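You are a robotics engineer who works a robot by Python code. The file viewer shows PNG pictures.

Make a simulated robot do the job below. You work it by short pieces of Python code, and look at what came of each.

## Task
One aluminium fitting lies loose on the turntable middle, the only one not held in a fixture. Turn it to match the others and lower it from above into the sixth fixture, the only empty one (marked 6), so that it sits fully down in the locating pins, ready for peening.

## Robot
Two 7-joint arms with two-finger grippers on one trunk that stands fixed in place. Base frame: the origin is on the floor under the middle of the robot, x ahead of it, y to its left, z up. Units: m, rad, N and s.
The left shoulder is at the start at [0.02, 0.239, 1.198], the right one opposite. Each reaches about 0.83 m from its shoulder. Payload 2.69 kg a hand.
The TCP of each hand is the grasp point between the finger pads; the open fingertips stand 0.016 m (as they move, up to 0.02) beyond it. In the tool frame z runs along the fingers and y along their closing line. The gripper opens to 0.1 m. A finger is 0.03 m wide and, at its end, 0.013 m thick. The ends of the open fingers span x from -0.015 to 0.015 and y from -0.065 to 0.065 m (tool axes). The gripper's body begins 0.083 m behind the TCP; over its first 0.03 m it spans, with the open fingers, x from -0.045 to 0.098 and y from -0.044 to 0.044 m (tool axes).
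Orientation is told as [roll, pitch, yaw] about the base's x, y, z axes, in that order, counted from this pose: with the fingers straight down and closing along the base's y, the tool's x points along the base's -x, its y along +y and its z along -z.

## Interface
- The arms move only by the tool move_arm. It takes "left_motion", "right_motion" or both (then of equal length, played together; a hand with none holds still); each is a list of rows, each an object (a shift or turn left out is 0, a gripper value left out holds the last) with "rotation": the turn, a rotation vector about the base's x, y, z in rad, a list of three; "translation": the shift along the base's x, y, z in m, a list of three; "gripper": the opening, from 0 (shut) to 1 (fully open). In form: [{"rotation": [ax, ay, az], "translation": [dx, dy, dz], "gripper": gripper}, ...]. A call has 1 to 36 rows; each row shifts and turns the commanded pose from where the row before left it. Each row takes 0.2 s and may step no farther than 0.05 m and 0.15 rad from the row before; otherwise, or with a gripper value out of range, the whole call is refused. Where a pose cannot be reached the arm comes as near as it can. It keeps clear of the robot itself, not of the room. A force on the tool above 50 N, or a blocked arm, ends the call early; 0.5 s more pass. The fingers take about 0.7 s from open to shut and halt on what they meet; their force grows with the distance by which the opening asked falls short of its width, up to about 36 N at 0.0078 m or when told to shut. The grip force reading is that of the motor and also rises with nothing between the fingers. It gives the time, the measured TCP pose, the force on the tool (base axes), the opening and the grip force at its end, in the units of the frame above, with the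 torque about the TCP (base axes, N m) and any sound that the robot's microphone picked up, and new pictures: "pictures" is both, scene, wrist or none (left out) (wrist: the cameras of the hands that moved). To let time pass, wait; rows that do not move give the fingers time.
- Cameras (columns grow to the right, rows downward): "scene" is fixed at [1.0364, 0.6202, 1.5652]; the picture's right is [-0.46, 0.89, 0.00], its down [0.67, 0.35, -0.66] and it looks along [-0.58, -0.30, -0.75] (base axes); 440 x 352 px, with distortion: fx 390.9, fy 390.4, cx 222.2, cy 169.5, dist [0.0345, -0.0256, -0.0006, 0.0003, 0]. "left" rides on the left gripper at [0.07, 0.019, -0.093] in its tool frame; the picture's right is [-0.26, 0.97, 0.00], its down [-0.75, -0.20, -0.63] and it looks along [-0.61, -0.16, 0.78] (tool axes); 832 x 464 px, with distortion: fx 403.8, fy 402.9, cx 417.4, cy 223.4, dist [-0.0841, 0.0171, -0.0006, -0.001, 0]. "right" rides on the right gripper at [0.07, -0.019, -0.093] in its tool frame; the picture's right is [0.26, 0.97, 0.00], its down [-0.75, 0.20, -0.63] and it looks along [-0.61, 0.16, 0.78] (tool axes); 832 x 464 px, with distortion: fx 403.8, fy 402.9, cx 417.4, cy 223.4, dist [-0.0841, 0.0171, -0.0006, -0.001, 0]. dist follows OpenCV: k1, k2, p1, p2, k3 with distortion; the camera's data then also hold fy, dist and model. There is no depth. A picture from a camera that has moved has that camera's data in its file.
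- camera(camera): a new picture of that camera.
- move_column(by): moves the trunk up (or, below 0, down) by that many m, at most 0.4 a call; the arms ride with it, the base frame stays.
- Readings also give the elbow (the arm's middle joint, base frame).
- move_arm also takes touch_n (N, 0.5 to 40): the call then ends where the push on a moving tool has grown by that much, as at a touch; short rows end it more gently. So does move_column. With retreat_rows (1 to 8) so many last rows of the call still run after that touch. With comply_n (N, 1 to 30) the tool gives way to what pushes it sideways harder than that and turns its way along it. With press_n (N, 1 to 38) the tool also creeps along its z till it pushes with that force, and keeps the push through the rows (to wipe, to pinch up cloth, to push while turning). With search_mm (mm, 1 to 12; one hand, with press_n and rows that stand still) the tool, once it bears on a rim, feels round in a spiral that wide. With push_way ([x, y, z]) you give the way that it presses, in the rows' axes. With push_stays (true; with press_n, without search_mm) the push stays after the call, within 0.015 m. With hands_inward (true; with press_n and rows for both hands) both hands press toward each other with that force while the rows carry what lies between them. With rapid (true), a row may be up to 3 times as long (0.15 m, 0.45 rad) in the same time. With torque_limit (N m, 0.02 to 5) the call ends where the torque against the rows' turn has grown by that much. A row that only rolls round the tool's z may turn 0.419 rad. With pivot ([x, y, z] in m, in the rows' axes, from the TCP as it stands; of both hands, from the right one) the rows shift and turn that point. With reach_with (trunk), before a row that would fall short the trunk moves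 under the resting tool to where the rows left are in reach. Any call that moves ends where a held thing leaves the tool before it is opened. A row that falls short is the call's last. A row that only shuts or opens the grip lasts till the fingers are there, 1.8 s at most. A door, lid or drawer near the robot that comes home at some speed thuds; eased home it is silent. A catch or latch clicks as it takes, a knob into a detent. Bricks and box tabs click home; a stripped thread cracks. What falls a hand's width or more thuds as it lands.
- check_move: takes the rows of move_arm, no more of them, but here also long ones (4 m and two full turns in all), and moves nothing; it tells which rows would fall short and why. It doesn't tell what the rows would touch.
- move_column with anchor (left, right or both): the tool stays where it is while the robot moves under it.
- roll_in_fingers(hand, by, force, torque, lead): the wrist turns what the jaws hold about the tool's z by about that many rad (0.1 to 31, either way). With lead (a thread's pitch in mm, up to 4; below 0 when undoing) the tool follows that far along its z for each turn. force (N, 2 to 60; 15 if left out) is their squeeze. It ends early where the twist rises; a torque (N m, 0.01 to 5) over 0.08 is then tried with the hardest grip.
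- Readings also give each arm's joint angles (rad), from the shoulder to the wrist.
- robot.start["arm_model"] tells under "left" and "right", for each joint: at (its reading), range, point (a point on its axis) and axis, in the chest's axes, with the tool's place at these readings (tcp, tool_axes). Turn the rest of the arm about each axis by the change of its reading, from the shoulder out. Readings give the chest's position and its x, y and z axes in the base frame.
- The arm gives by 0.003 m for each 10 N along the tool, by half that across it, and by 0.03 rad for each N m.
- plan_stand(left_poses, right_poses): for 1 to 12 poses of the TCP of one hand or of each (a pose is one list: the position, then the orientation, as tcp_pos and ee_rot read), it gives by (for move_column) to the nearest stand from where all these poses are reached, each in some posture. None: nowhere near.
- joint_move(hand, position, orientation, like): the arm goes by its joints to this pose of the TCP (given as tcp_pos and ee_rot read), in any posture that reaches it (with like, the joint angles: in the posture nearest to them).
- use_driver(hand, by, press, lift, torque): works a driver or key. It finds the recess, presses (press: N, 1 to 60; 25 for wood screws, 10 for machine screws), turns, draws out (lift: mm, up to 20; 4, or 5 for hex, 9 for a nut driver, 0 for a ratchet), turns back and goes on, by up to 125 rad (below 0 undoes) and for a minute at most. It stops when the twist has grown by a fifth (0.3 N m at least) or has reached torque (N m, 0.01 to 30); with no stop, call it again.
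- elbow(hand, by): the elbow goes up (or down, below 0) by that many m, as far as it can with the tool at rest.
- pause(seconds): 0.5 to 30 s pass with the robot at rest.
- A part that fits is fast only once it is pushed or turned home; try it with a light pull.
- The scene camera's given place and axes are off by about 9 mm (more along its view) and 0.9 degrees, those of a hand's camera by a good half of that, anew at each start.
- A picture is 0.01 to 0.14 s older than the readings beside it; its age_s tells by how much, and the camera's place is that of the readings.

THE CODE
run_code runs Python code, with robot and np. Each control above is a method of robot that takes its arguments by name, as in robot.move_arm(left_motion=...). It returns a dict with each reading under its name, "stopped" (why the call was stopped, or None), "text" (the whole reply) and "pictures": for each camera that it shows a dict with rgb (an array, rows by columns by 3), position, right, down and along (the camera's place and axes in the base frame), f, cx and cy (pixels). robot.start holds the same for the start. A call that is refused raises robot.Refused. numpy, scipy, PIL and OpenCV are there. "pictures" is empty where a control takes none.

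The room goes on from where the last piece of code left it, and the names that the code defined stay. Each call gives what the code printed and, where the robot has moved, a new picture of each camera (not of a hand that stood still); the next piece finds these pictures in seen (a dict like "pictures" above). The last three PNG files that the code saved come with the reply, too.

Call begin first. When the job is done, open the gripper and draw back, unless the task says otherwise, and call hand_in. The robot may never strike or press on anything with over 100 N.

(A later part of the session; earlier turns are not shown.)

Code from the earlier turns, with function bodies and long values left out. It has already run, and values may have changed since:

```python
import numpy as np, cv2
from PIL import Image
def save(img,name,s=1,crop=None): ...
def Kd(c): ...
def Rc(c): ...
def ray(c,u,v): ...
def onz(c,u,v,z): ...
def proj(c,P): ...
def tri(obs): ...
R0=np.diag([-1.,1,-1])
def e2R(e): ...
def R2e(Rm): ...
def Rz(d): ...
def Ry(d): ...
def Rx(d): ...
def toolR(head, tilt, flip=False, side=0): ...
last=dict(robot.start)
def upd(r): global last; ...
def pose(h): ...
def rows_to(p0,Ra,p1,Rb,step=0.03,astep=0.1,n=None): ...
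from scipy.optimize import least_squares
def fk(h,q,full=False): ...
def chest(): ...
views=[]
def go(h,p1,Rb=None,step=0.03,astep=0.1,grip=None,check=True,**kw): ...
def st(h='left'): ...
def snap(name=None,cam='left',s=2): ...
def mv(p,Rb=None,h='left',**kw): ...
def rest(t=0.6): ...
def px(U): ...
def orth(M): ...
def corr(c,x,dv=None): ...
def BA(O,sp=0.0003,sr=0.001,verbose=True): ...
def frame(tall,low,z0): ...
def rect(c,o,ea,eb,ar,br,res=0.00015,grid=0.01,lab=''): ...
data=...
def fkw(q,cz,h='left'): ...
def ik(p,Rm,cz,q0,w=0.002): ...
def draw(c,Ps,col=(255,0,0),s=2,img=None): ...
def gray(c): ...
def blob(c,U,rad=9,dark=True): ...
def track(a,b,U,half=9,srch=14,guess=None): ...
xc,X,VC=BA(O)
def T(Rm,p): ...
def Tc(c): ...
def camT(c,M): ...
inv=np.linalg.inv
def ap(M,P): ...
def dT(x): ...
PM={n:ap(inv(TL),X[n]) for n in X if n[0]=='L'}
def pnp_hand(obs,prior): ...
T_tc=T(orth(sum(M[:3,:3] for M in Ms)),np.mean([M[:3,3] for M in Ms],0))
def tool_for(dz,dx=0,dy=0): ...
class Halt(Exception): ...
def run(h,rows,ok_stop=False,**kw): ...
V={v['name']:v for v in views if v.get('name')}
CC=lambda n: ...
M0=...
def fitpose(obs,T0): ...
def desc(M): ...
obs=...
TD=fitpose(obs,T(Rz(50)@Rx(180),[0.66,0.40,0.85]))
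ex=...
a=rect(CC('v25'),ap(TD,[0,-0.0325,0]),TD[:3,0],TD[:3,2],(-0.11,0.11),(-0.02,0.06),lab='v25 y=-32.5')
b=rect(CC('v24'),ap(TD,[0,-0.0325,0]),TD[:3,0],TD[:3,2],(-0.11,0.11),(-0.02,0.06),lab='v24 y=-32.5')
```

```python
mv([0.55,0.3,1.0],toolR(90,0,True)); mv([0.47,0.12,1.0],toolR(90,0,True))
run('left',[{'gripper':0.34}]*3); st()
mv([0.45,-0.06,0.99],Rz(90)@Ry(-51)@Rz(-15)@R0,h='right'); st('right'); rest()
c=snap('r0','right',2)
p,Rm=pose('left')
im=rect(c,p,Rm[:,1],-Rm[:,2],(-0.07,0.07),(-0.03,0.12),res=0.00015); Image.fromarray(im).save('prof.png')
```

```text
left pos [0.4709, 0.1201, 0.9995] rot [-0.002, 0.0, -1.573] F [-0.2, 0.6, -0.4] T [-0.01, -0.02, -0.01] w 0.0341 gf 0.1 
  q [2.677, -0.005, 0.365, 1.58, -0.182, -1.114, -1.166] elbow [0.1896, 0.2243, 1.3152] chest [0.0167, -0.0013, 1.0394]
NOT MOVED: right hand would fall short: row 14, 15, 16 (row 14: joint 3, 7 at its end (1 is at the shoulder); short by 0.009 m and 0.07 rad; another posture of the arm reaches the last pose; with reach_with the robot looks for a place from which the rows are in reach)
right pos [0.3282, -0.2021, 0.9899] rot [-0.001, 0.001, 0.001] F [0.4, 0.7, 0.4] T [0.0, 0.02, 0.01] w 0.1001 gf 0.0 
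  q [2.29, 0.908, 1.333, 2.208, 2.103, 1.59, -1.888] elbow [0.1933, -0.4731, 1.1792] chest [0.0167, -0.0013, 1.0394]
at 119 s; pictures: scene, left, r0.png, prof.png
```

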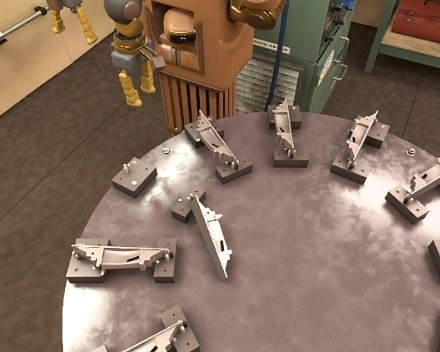

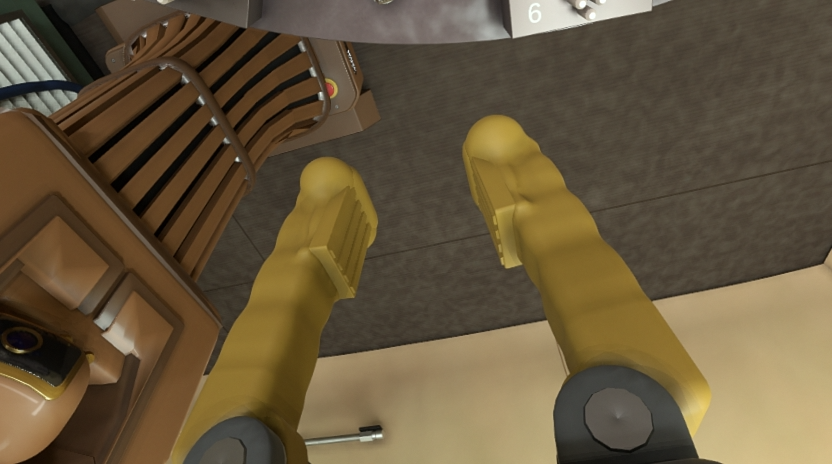

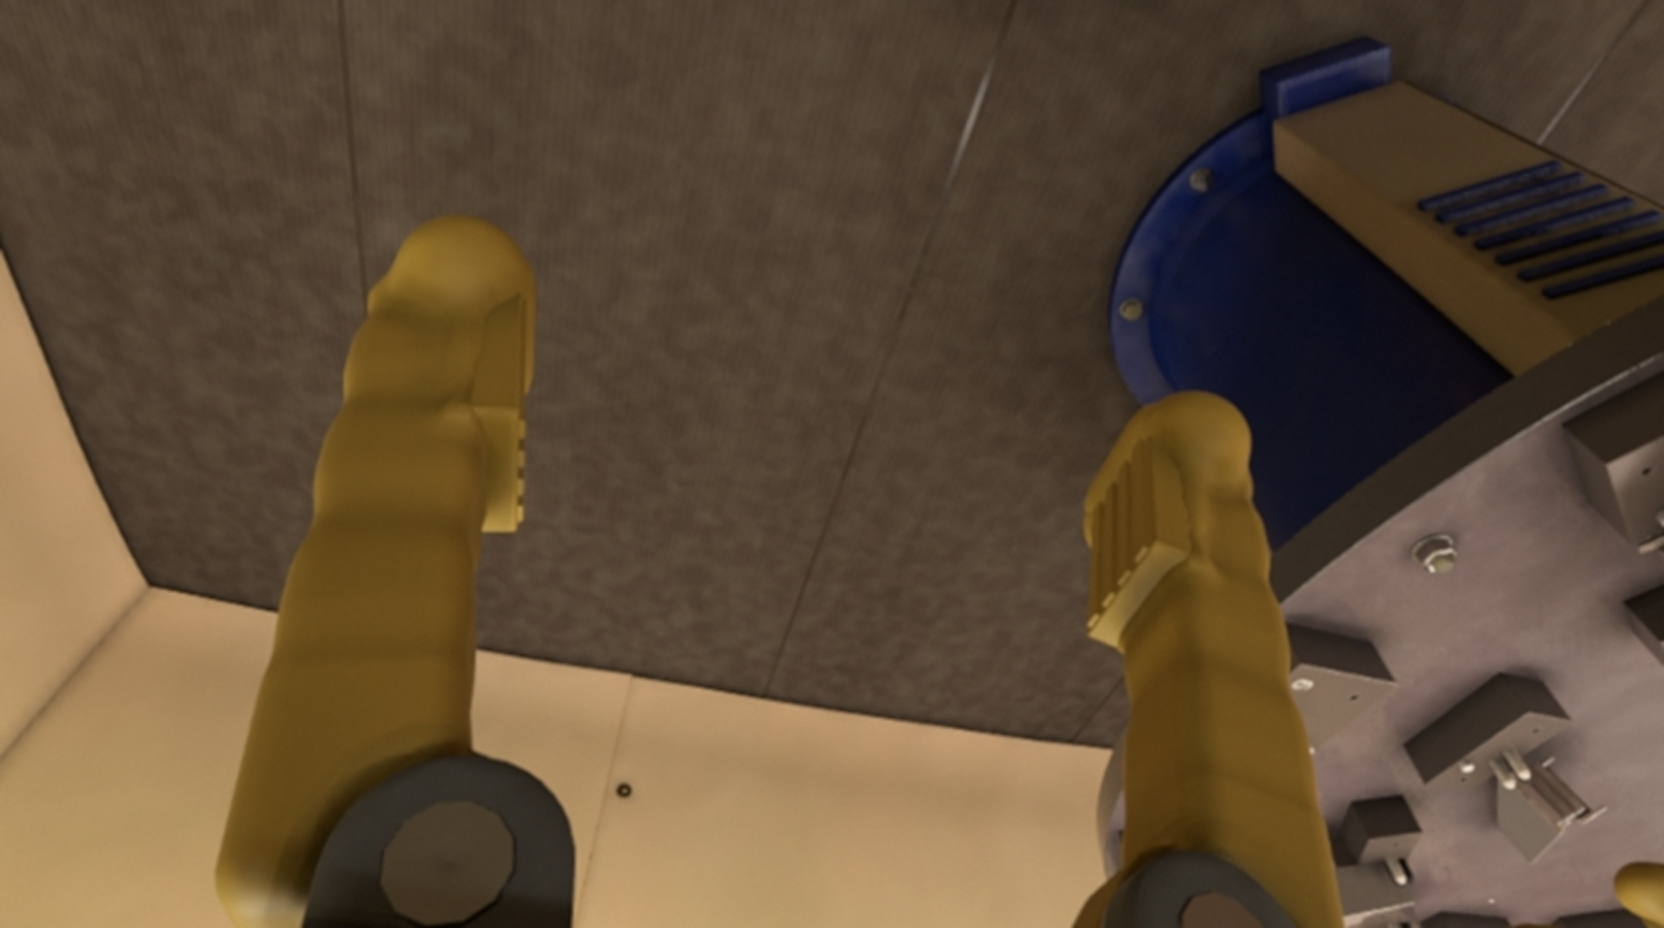

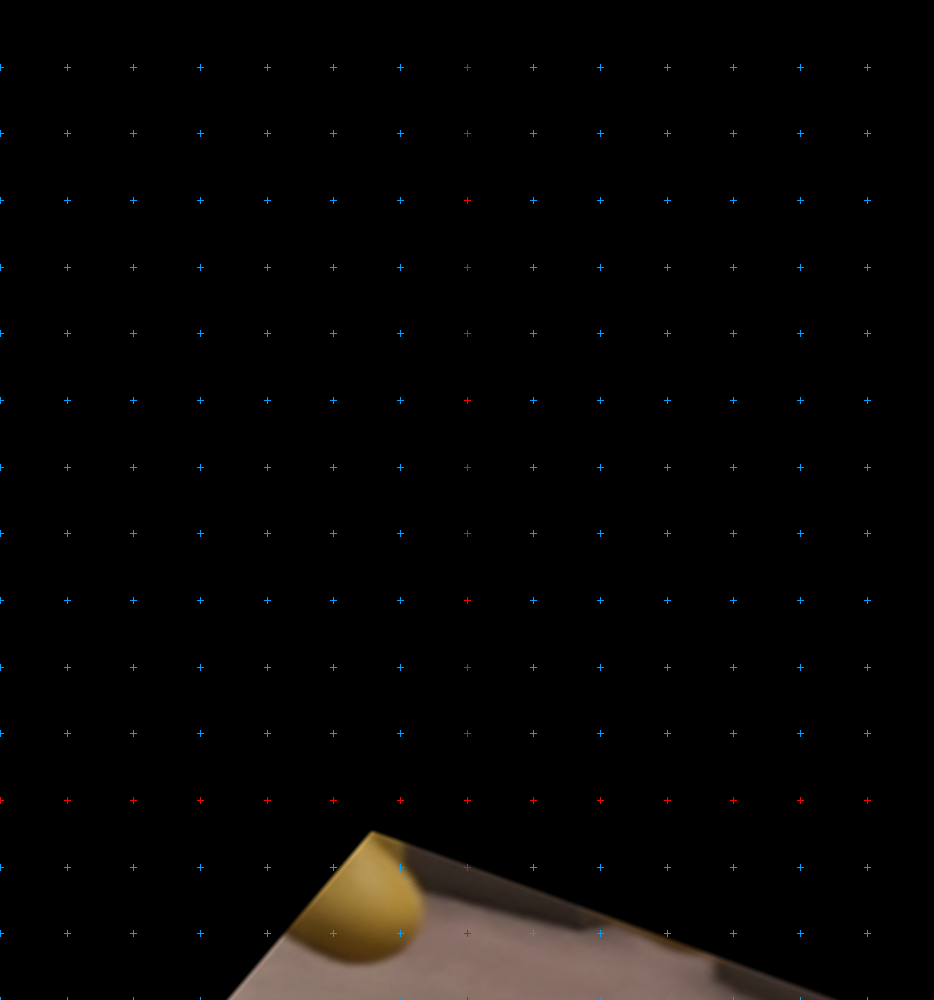

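```python
mv([0.47,0.10,1.0],toolR(55,0,True))
d=np.array([np.cos(np.radians(55)),np.sin(np.radians(55)),0])
ok=mv(np.array([0.47,0.10,1.0])-0.13*d,Rz(55)@Ry(-51)@Rz(-15)@R0,h='right'); st('right'); rest()
c=snap('r0','right',2)
p,Rm=pose('left')
im=rect(c,p,Rm[:,1],-Rm[:,2],(-0.07,0.07),(-0.03,0.12),res=0.00015); Image.fromarray(im).save('prof.png')
```

```text
right pos [0.3952, -0.0053, 0.9997] rot [0.309, -0.845, 0.554] F [-0.5, 1.0, 0.1] T [0.0, -0.01, 0.02] w 0.1001 gf 0.0 
  q [2.042, 0.731, 1.447, 2.328, 1.286, 0.801, -1.979] elbow [0.2542, -0.4316, 1.1514] chest [0.0183, 0.0007, 1.0381]
at 125 s; pictures: scene, right, left, r0.png, prof.png
```

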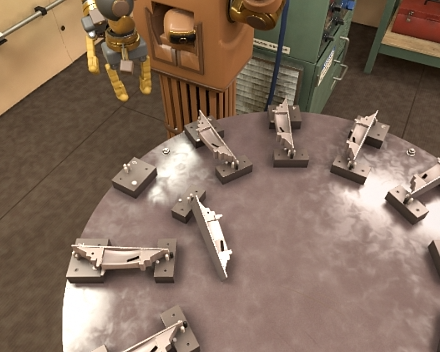

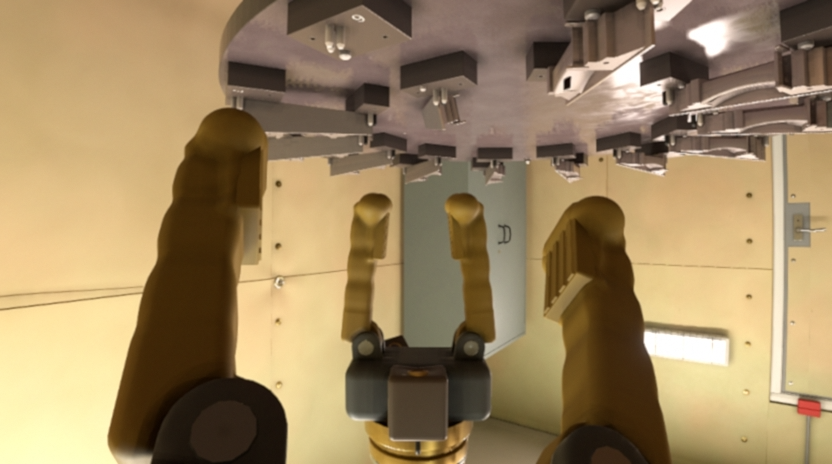

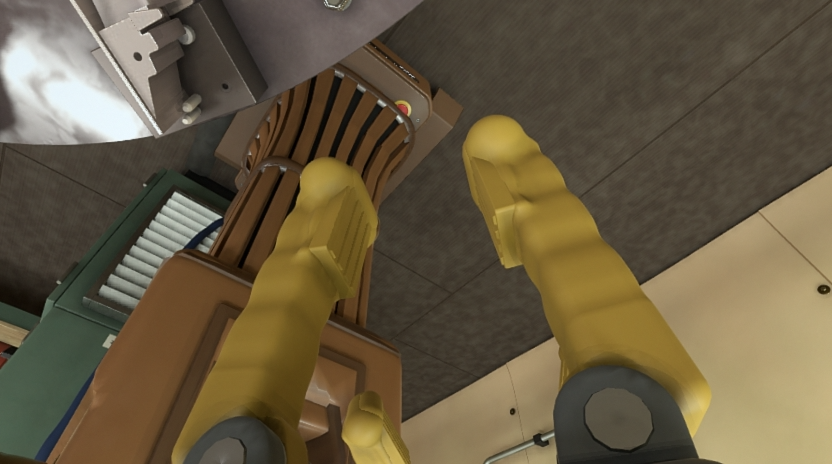

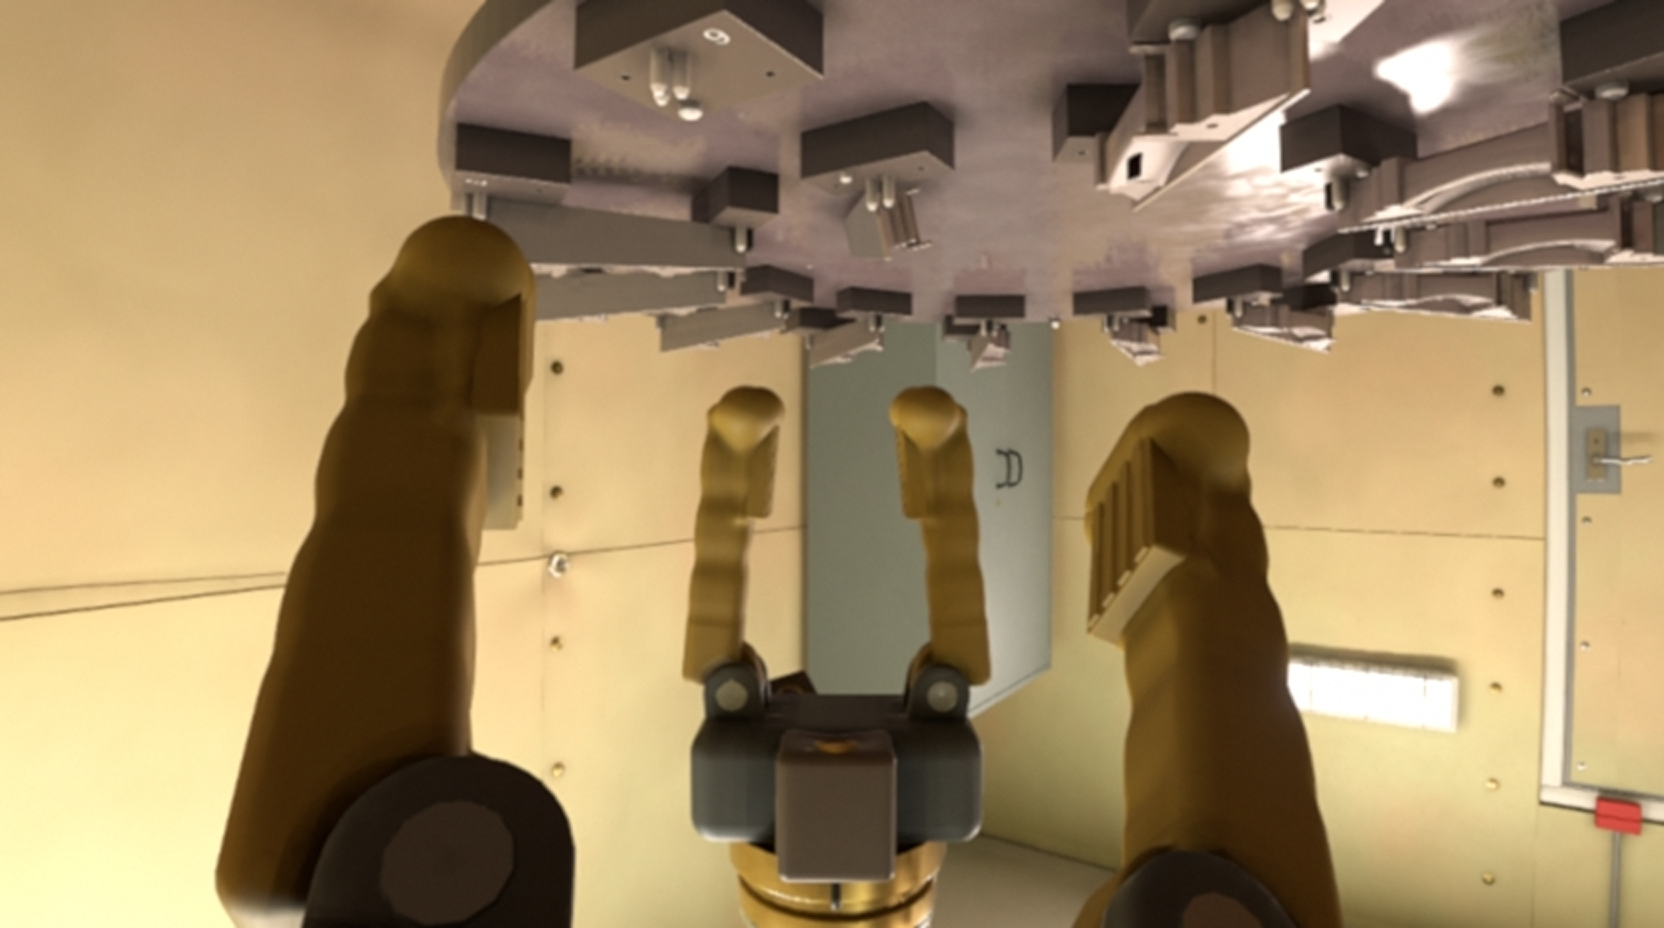

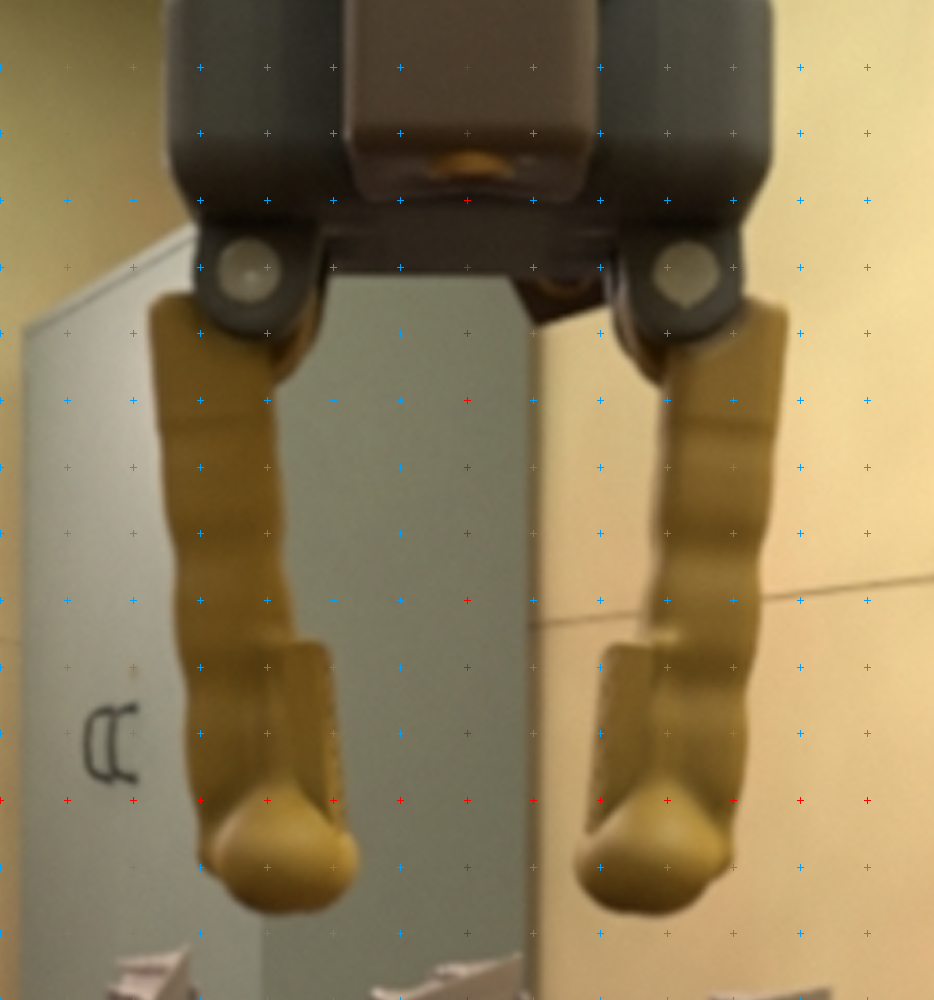

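```python
mv([0.33,-0.2,1.03],toolR(0,0),h='right')
BZ=0.011
def grasp_in_part(bulb,appr,close,tilt=0):
    # tool pose in the part frame: fingers along appr, tool y along close, tilted about tool y
    z=np.array(appr,float); y=np.array(close,float); Rm=np.stack([np.cross(y,z),y,z],1)@Ry(tilt)
    return T(Rm,np.array(bulb)-BZ*Rm[:,2])
G1=grasp_in_part([0.005,-0.0155,0.0205],[0,0,1],[0,1,0],20)
M=TD@G1; print(M[:3,3],M[:3,:3],R2e(M[:3,:3]))
cz=last['chest position'][2]
q,e=ik(M[:3,3],M[:3,:3],cz,np.array(data[4][0])); print(q,e)
def partpose(pos,head,roll):
    # roll: 0 upright, 180 upside down, -90 flat on its flange (body up)
    return T(Rz(head)@Rx(roll),pos)
for roll in (180,200,230):
    Mp=partpose([0.52,0.57,0.84],25,roll)@G1
    q,e=ik(Mp[:3,3],Mp[:3,:3],cz,q); print(roll,q.round(2),round(e,4),'part y',(Rz(25)@Rx(roll))[:,1],'wrist',Mp[:3,3]-0.205*Mp[:3,2])
```

```text
[0.6462 0.4089 0.8385] [[ 0.5878  0.767   0.2572]
 [ 0.804  -0.5891 -0.0807]
 [ 0.0896  0.2542 -0.963 ]] [ 0.2581  0.0898 -2.2021]
[ 1.9782  0.519   0.4118  0.8522 -0.5009 -0.9475 -2.342 ] 3.502877475812898e-07
180 [ 2.4   0.89  0.04  1.34 -0.92 -0.67 -2.79] 0.0 part y [ 0.4226 -0.9063  0.    ] wrist [0.451  0.5549 1.0225]
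200 [ 2.33  0.6  -0.12  1.39 -1.07 -0.64 -2.53] 0.0 part y [ 0.3971 -0.8517 -0.342 ] wrist [0.4778 0.4975 1.0168]
230 [ 2.13  0.26 -0.27  1.38 -1.24 -0.8  -2.25] 0.0 part y [ 0.2717 -0.5826 -0.766 ] wrist [0.5124 0.4232 0.9692]
at 128 s; pictures: scene, right
```

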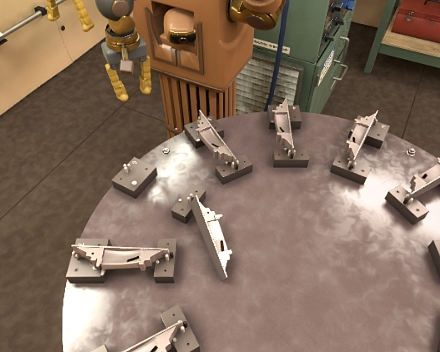

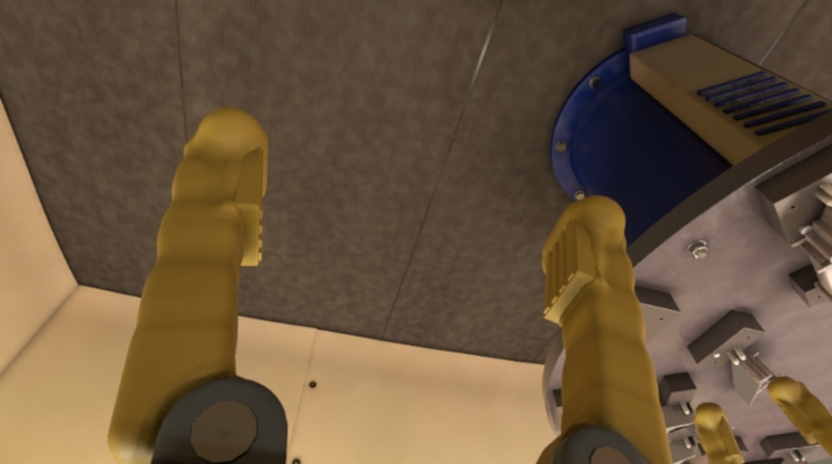

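```python
ct=camT(V['v19'],T_tc)
for U in((648,360),(988,285),(652,345)):
    o,r_=ray(ct,*px(U)); print([ (o+r_*(x-o[0])/r_[0]).round(4) for x in (0.004,0.007)])
def mvT(M,**kw):
    r=mv(M[:3,3],M[:3,:3],**kw)
    if r is None: raise Halt('unreachable')
    return r
def back(M,d): return M@T(np.eye(3),[0,0,-d])
edges=[('BTo','BLo'),('BLo','TLo'),('TLo','TTo'),('TTo','BTo'),('BTi','BLi'),('TLi','TTi'),('lipT','lipL')]
def overlay(c,Tp,name,cc=None,extra=()):
    cc=corr(c,xc) if cc is None else cc
    im=cv2.resize(c['rgb'],None,fx=2,fy=2,interpolation=cv2.INTER_CUBIC)
    for a,b in edges:
        P=ap(Tp,np.linspace(M0[a],M0[b],30)); u=(proj(cc,P)+0.5)*2-0.5
        for k in u[::1]:
            if abs(k).max()<3000: cv2.circle(im,(int(round(k[0])),int(round(k[1]))),1,(255,0,0),-1)
    im=draw(cc,ap(Tp,[M0[n] for n in extra]),(0,255,0),img=im) if extra else im
    Image.fromarray(im).save(name+'.png')
M=TD@G1
mv([0.56,0.30,1.0],toolR(55,10,True))
run('left',[{'gripper':0.66}]*2)
mvT(back(M,0.10)); mvT(back(M,0.04),step=0.015); rest(); st()
c=snap('v28'); overlay(c,TD,'v28',extra=('holeU','lugB','llugB'))
```

```text
[array([ 0.004 , -0.0337,  0.0268]), array([ 0.007 , -0.0314,  0.0215])]
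[array([0.004 , 0.0288, 0.0246]), array([0.007 , 0.0284, 0.0193])]
[array([ 0.004 , -0.0339,  0.0321]), array([ 0.007 , -0.0316,  0.0265])]
left pos [0.6373, 0.4125, 0.8773] rot [0.258, 0.087, -2.195] F [0.3, -0.3, -0.4] T [-0.02, -0.06, -0.03] w 0.066 gf 0.1 
  q [2.1, 0.545, 0.384, 0.942, -0.524, -0.979, -2.309] elbow [0.2758, 0.3967, 1.1589] chest [0.0184, -0.001, 1.038]
at 134 s; pictures: scene, left, v28.png
```

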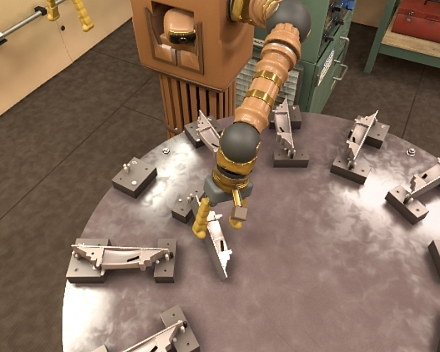

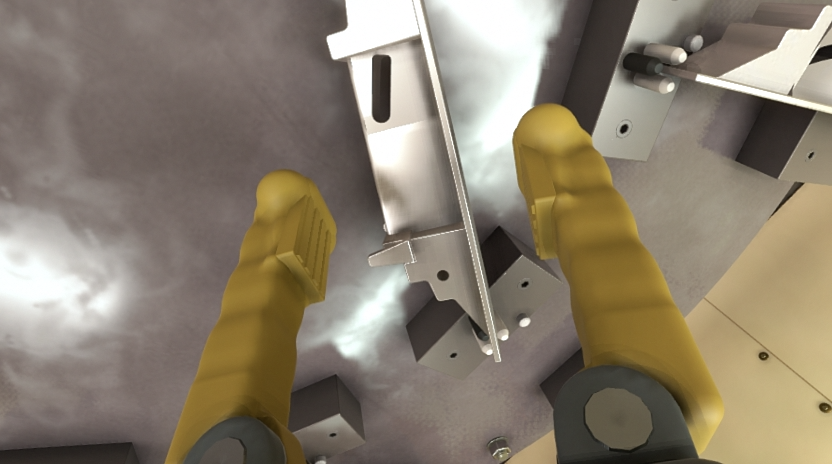

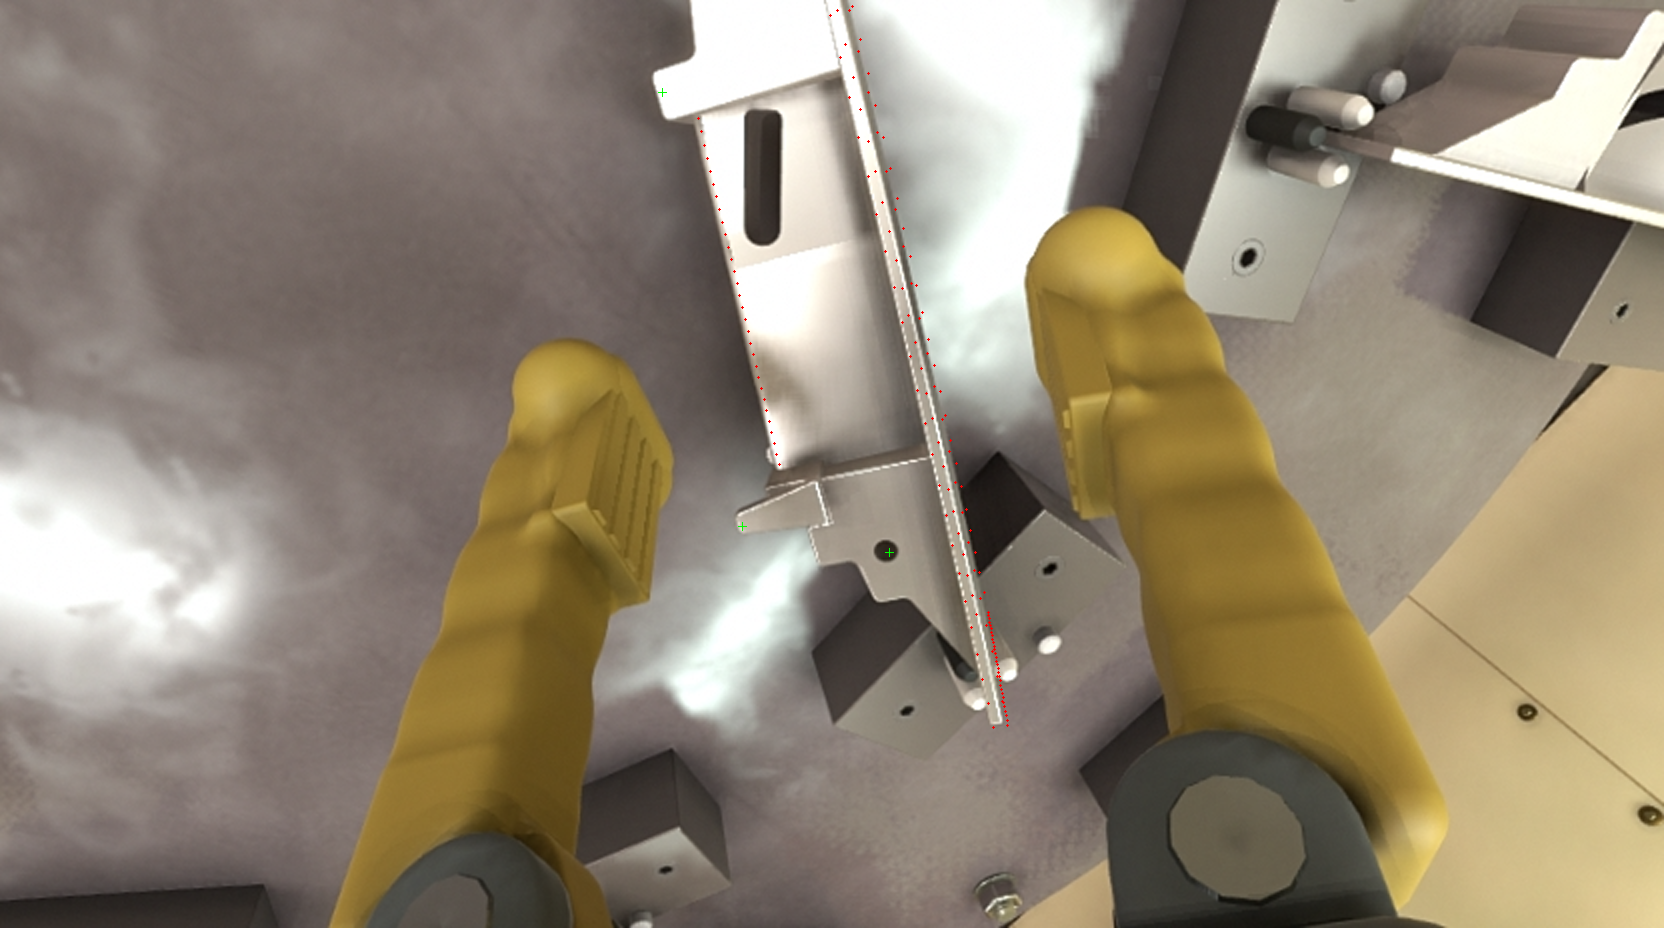

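```python
BZ=0.0135
G1=grasp_in_part([0.005,-0.016,0.0205],[0,0,1],[0,1,0],20); M=TD@G1
def TT(h='left'): p,Rm=pose(h); return T(Rm,p)
mvT(back(M,0.015),step=0.008,touch_n=4); mvT(M,step=0.005,touch_n=4); rest(); st()
print('tool in part',(inv(TD)@TT())[:3,3],G1[:3,3])
c=snap('v29'); overlay(c,TD,'v29',extra=('holeU','lugB','llugB'))
for gq in ((0.56,0.48,0.44,0.41,0.41),(0.37,0.35,0.35,0.35),(0.32,0.30,0.30,0.30)):
    run('left',[{'gripper':x} for x in gq]); st()
c=snap('v30'); overlay(c,TD,'v30',extra=('holeU','lugB','llugB'))
```

```text
left pos [0.6434, 0.4092, 0.8409] rot [0.256, 0.092, -2.202] F [-0.4, 0.5, -0.2] T [0.0, 0.01, 0.01] w 0.066 gf 0.1 
  q [2.014, 0.531, 0.394, 0.908, -0.515, -0.929, -2.321] elbow [0.2883, 0.3927, 1.1336] chest [0.0184, -0.001, 1.038]
tool in part [-0.0009 -0.0172  0.0077] [ 0.0004 -0.016   0.0078]
left pos [0.6432, 0.4095, 0.8406] rot [0.253, 0.09, -2.198] F [-0.6, -0.3, -0.6] T [0.01, 0.0, -0.02] w 0.0408 gf 0.1 
  q [2.011, 0.529, 0.394, 0.902, -0.513, -0.934, -2.32] elbow [0.2869, 0.3907, 1.1319] chest [0.0184, -0.001, 1.038]
left pos [0.6431, 0.4096, 0.8408] rot [0.253, 0.089, -2.201] F [0.4, 0.7, 0.7] T [-0.04, 0.02, -0.01] w 0.0349 gf 0.3 
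  q [2.012, 0.529, 0.396, 0.902, -0.513, -0.934, -2.323] elbow [0.2869, 0.3891, 1.1359] chest [0.0183, -0.0009, 1.038]
left pos [0.643, 0.4091, 0.842] rot [0.251, 0.084, -2.199] F [0.3, -0.2, 0.7] T [0.04, 0.03, 0.0] w 0.0349 gf 18.7 
  q [2.009, 0.529, 0.398, 0.897, -0.511, -0.941, -2.328] elbow [0.2897, 0.3937, 1.1338] chest [0.0185, -0.0008, 1.038]
at 142 s; pictures: scene, left, v29.png, v30.png
```

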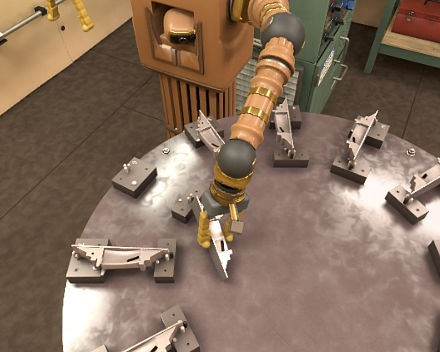

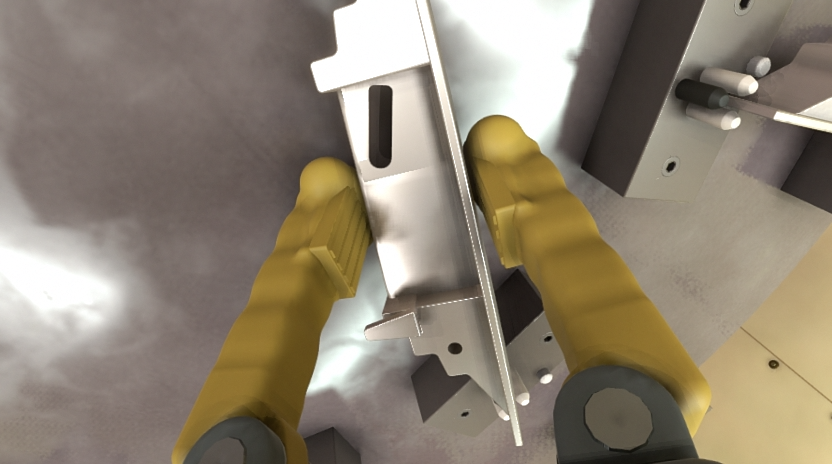

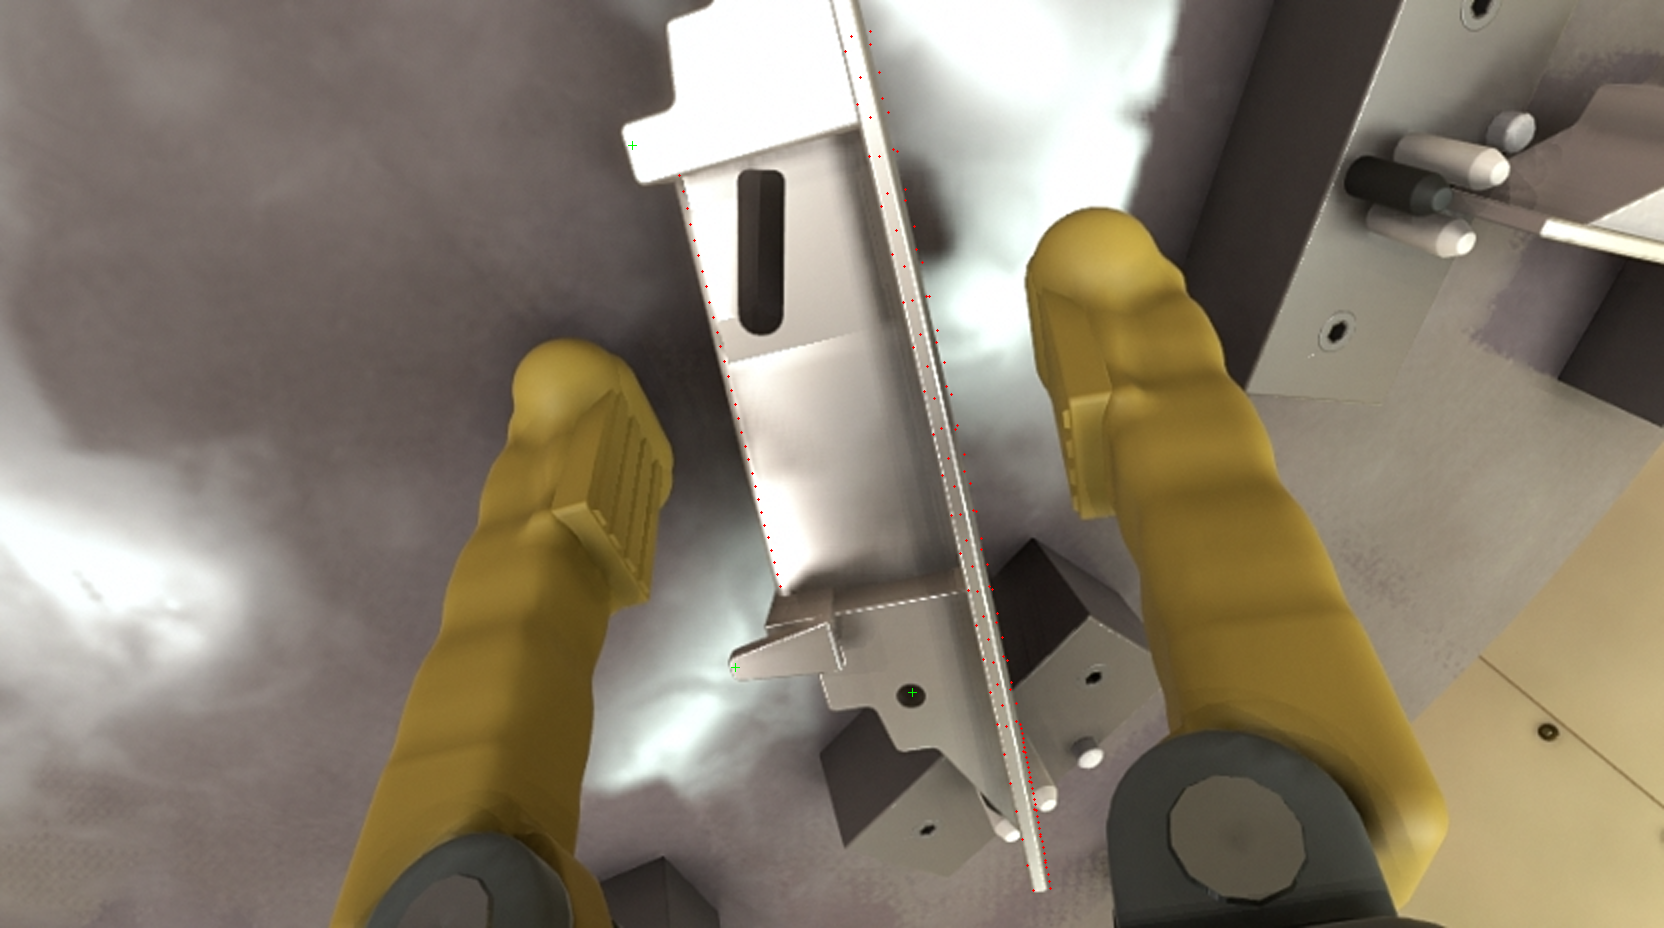

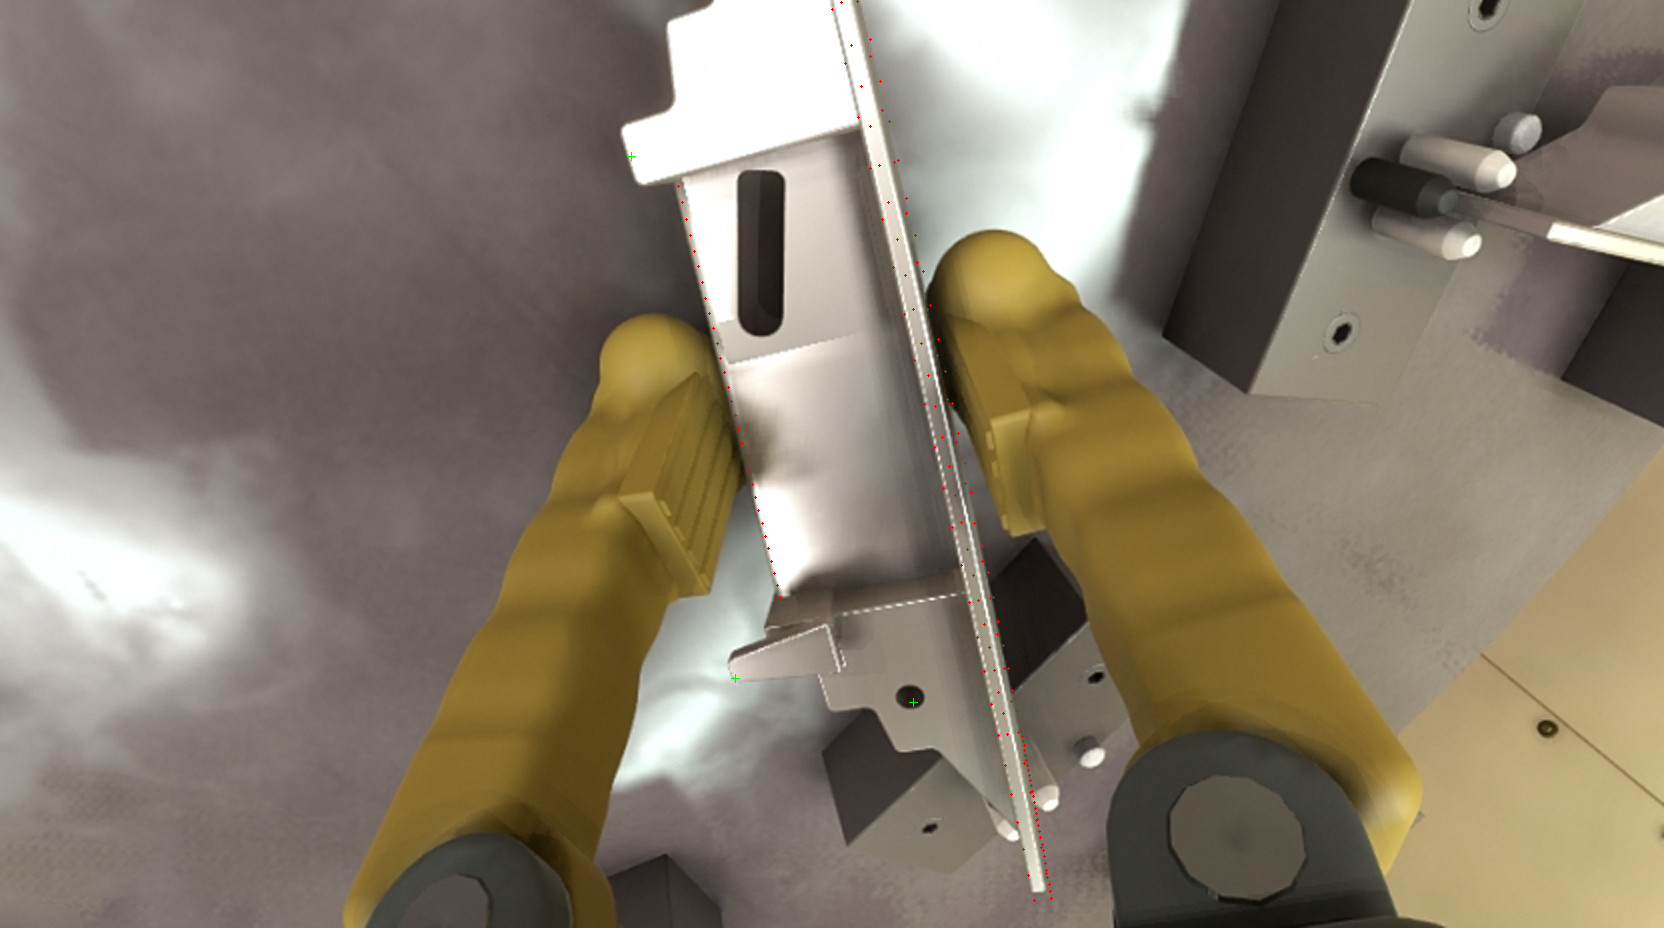

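```python
run('left',[{'gripper':0.285}]*3); st()
Ghand=inv(TT())@TD     # part in tool
c0=snap('v31')
run('left',[{'translation':[0,0,0.002]}]*5); rest(1.5); st(); print(last['left_mean force']); c1=snap('v32')
Uf=[(910,697),(735,666),(625,130),(762,325),(762,178),(1038,888)]
def slip(a,b,Us): 
    print('slip px',[(tuple(((t[0]-U)/2).round(1)),round(float(t[1]),2)) for U in Us for t in [track(a,b,U,half=7)]])
slip(c0,c1,Uf)
```

```text
left pos [0.6435, 0.4086, 0.8422] rot [0.253, 0.084, -2.199] F [0.8, 0.0, 0.0] T [-0.02, -0.02, -0.01] w 0.0349 gf 19.1 
  q [2.007, 0.529, 0.4, 0.894, -0.51, -0.942, -2.328] elbow [0.2886, 0.3902, 1.1331] chest [0.0186, -0.0008, 1.038]
left pos [0.6433, 0.4091, 0.8515] rot [0.253, 0.084, -2.199] F [0.3, -0.3, -2.7] T [0.0, 0.02, -0.04] w 0.0349 gf 18.8 
  q [2.025, 0.527, 0.398, 0.892, -0.51, -0.96, -2.327] elbow [0.2885, 0.392, 1.1408] chest [0.0186, -0.0008, 1.038]
[0.04, 0.04, -3.14]
slip px [((np.float64(0.1), np.float64(0.0)), 1.0), ((np.float64(-0.0), np.float64(-0.1)), 0.96), ((np.float64(-0.1), np.float64(0.0)), 1.0), ((np.float64(-0.1), np.float64(0.1)), 1.0), ((np.float64(-0.4), np.float64(0.0)), 1.0), ((np.float64(0.1), np.float64(-0.1)), 1.0)]
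at 146 s; pictures: scene, left, v31.png, v32.png
```

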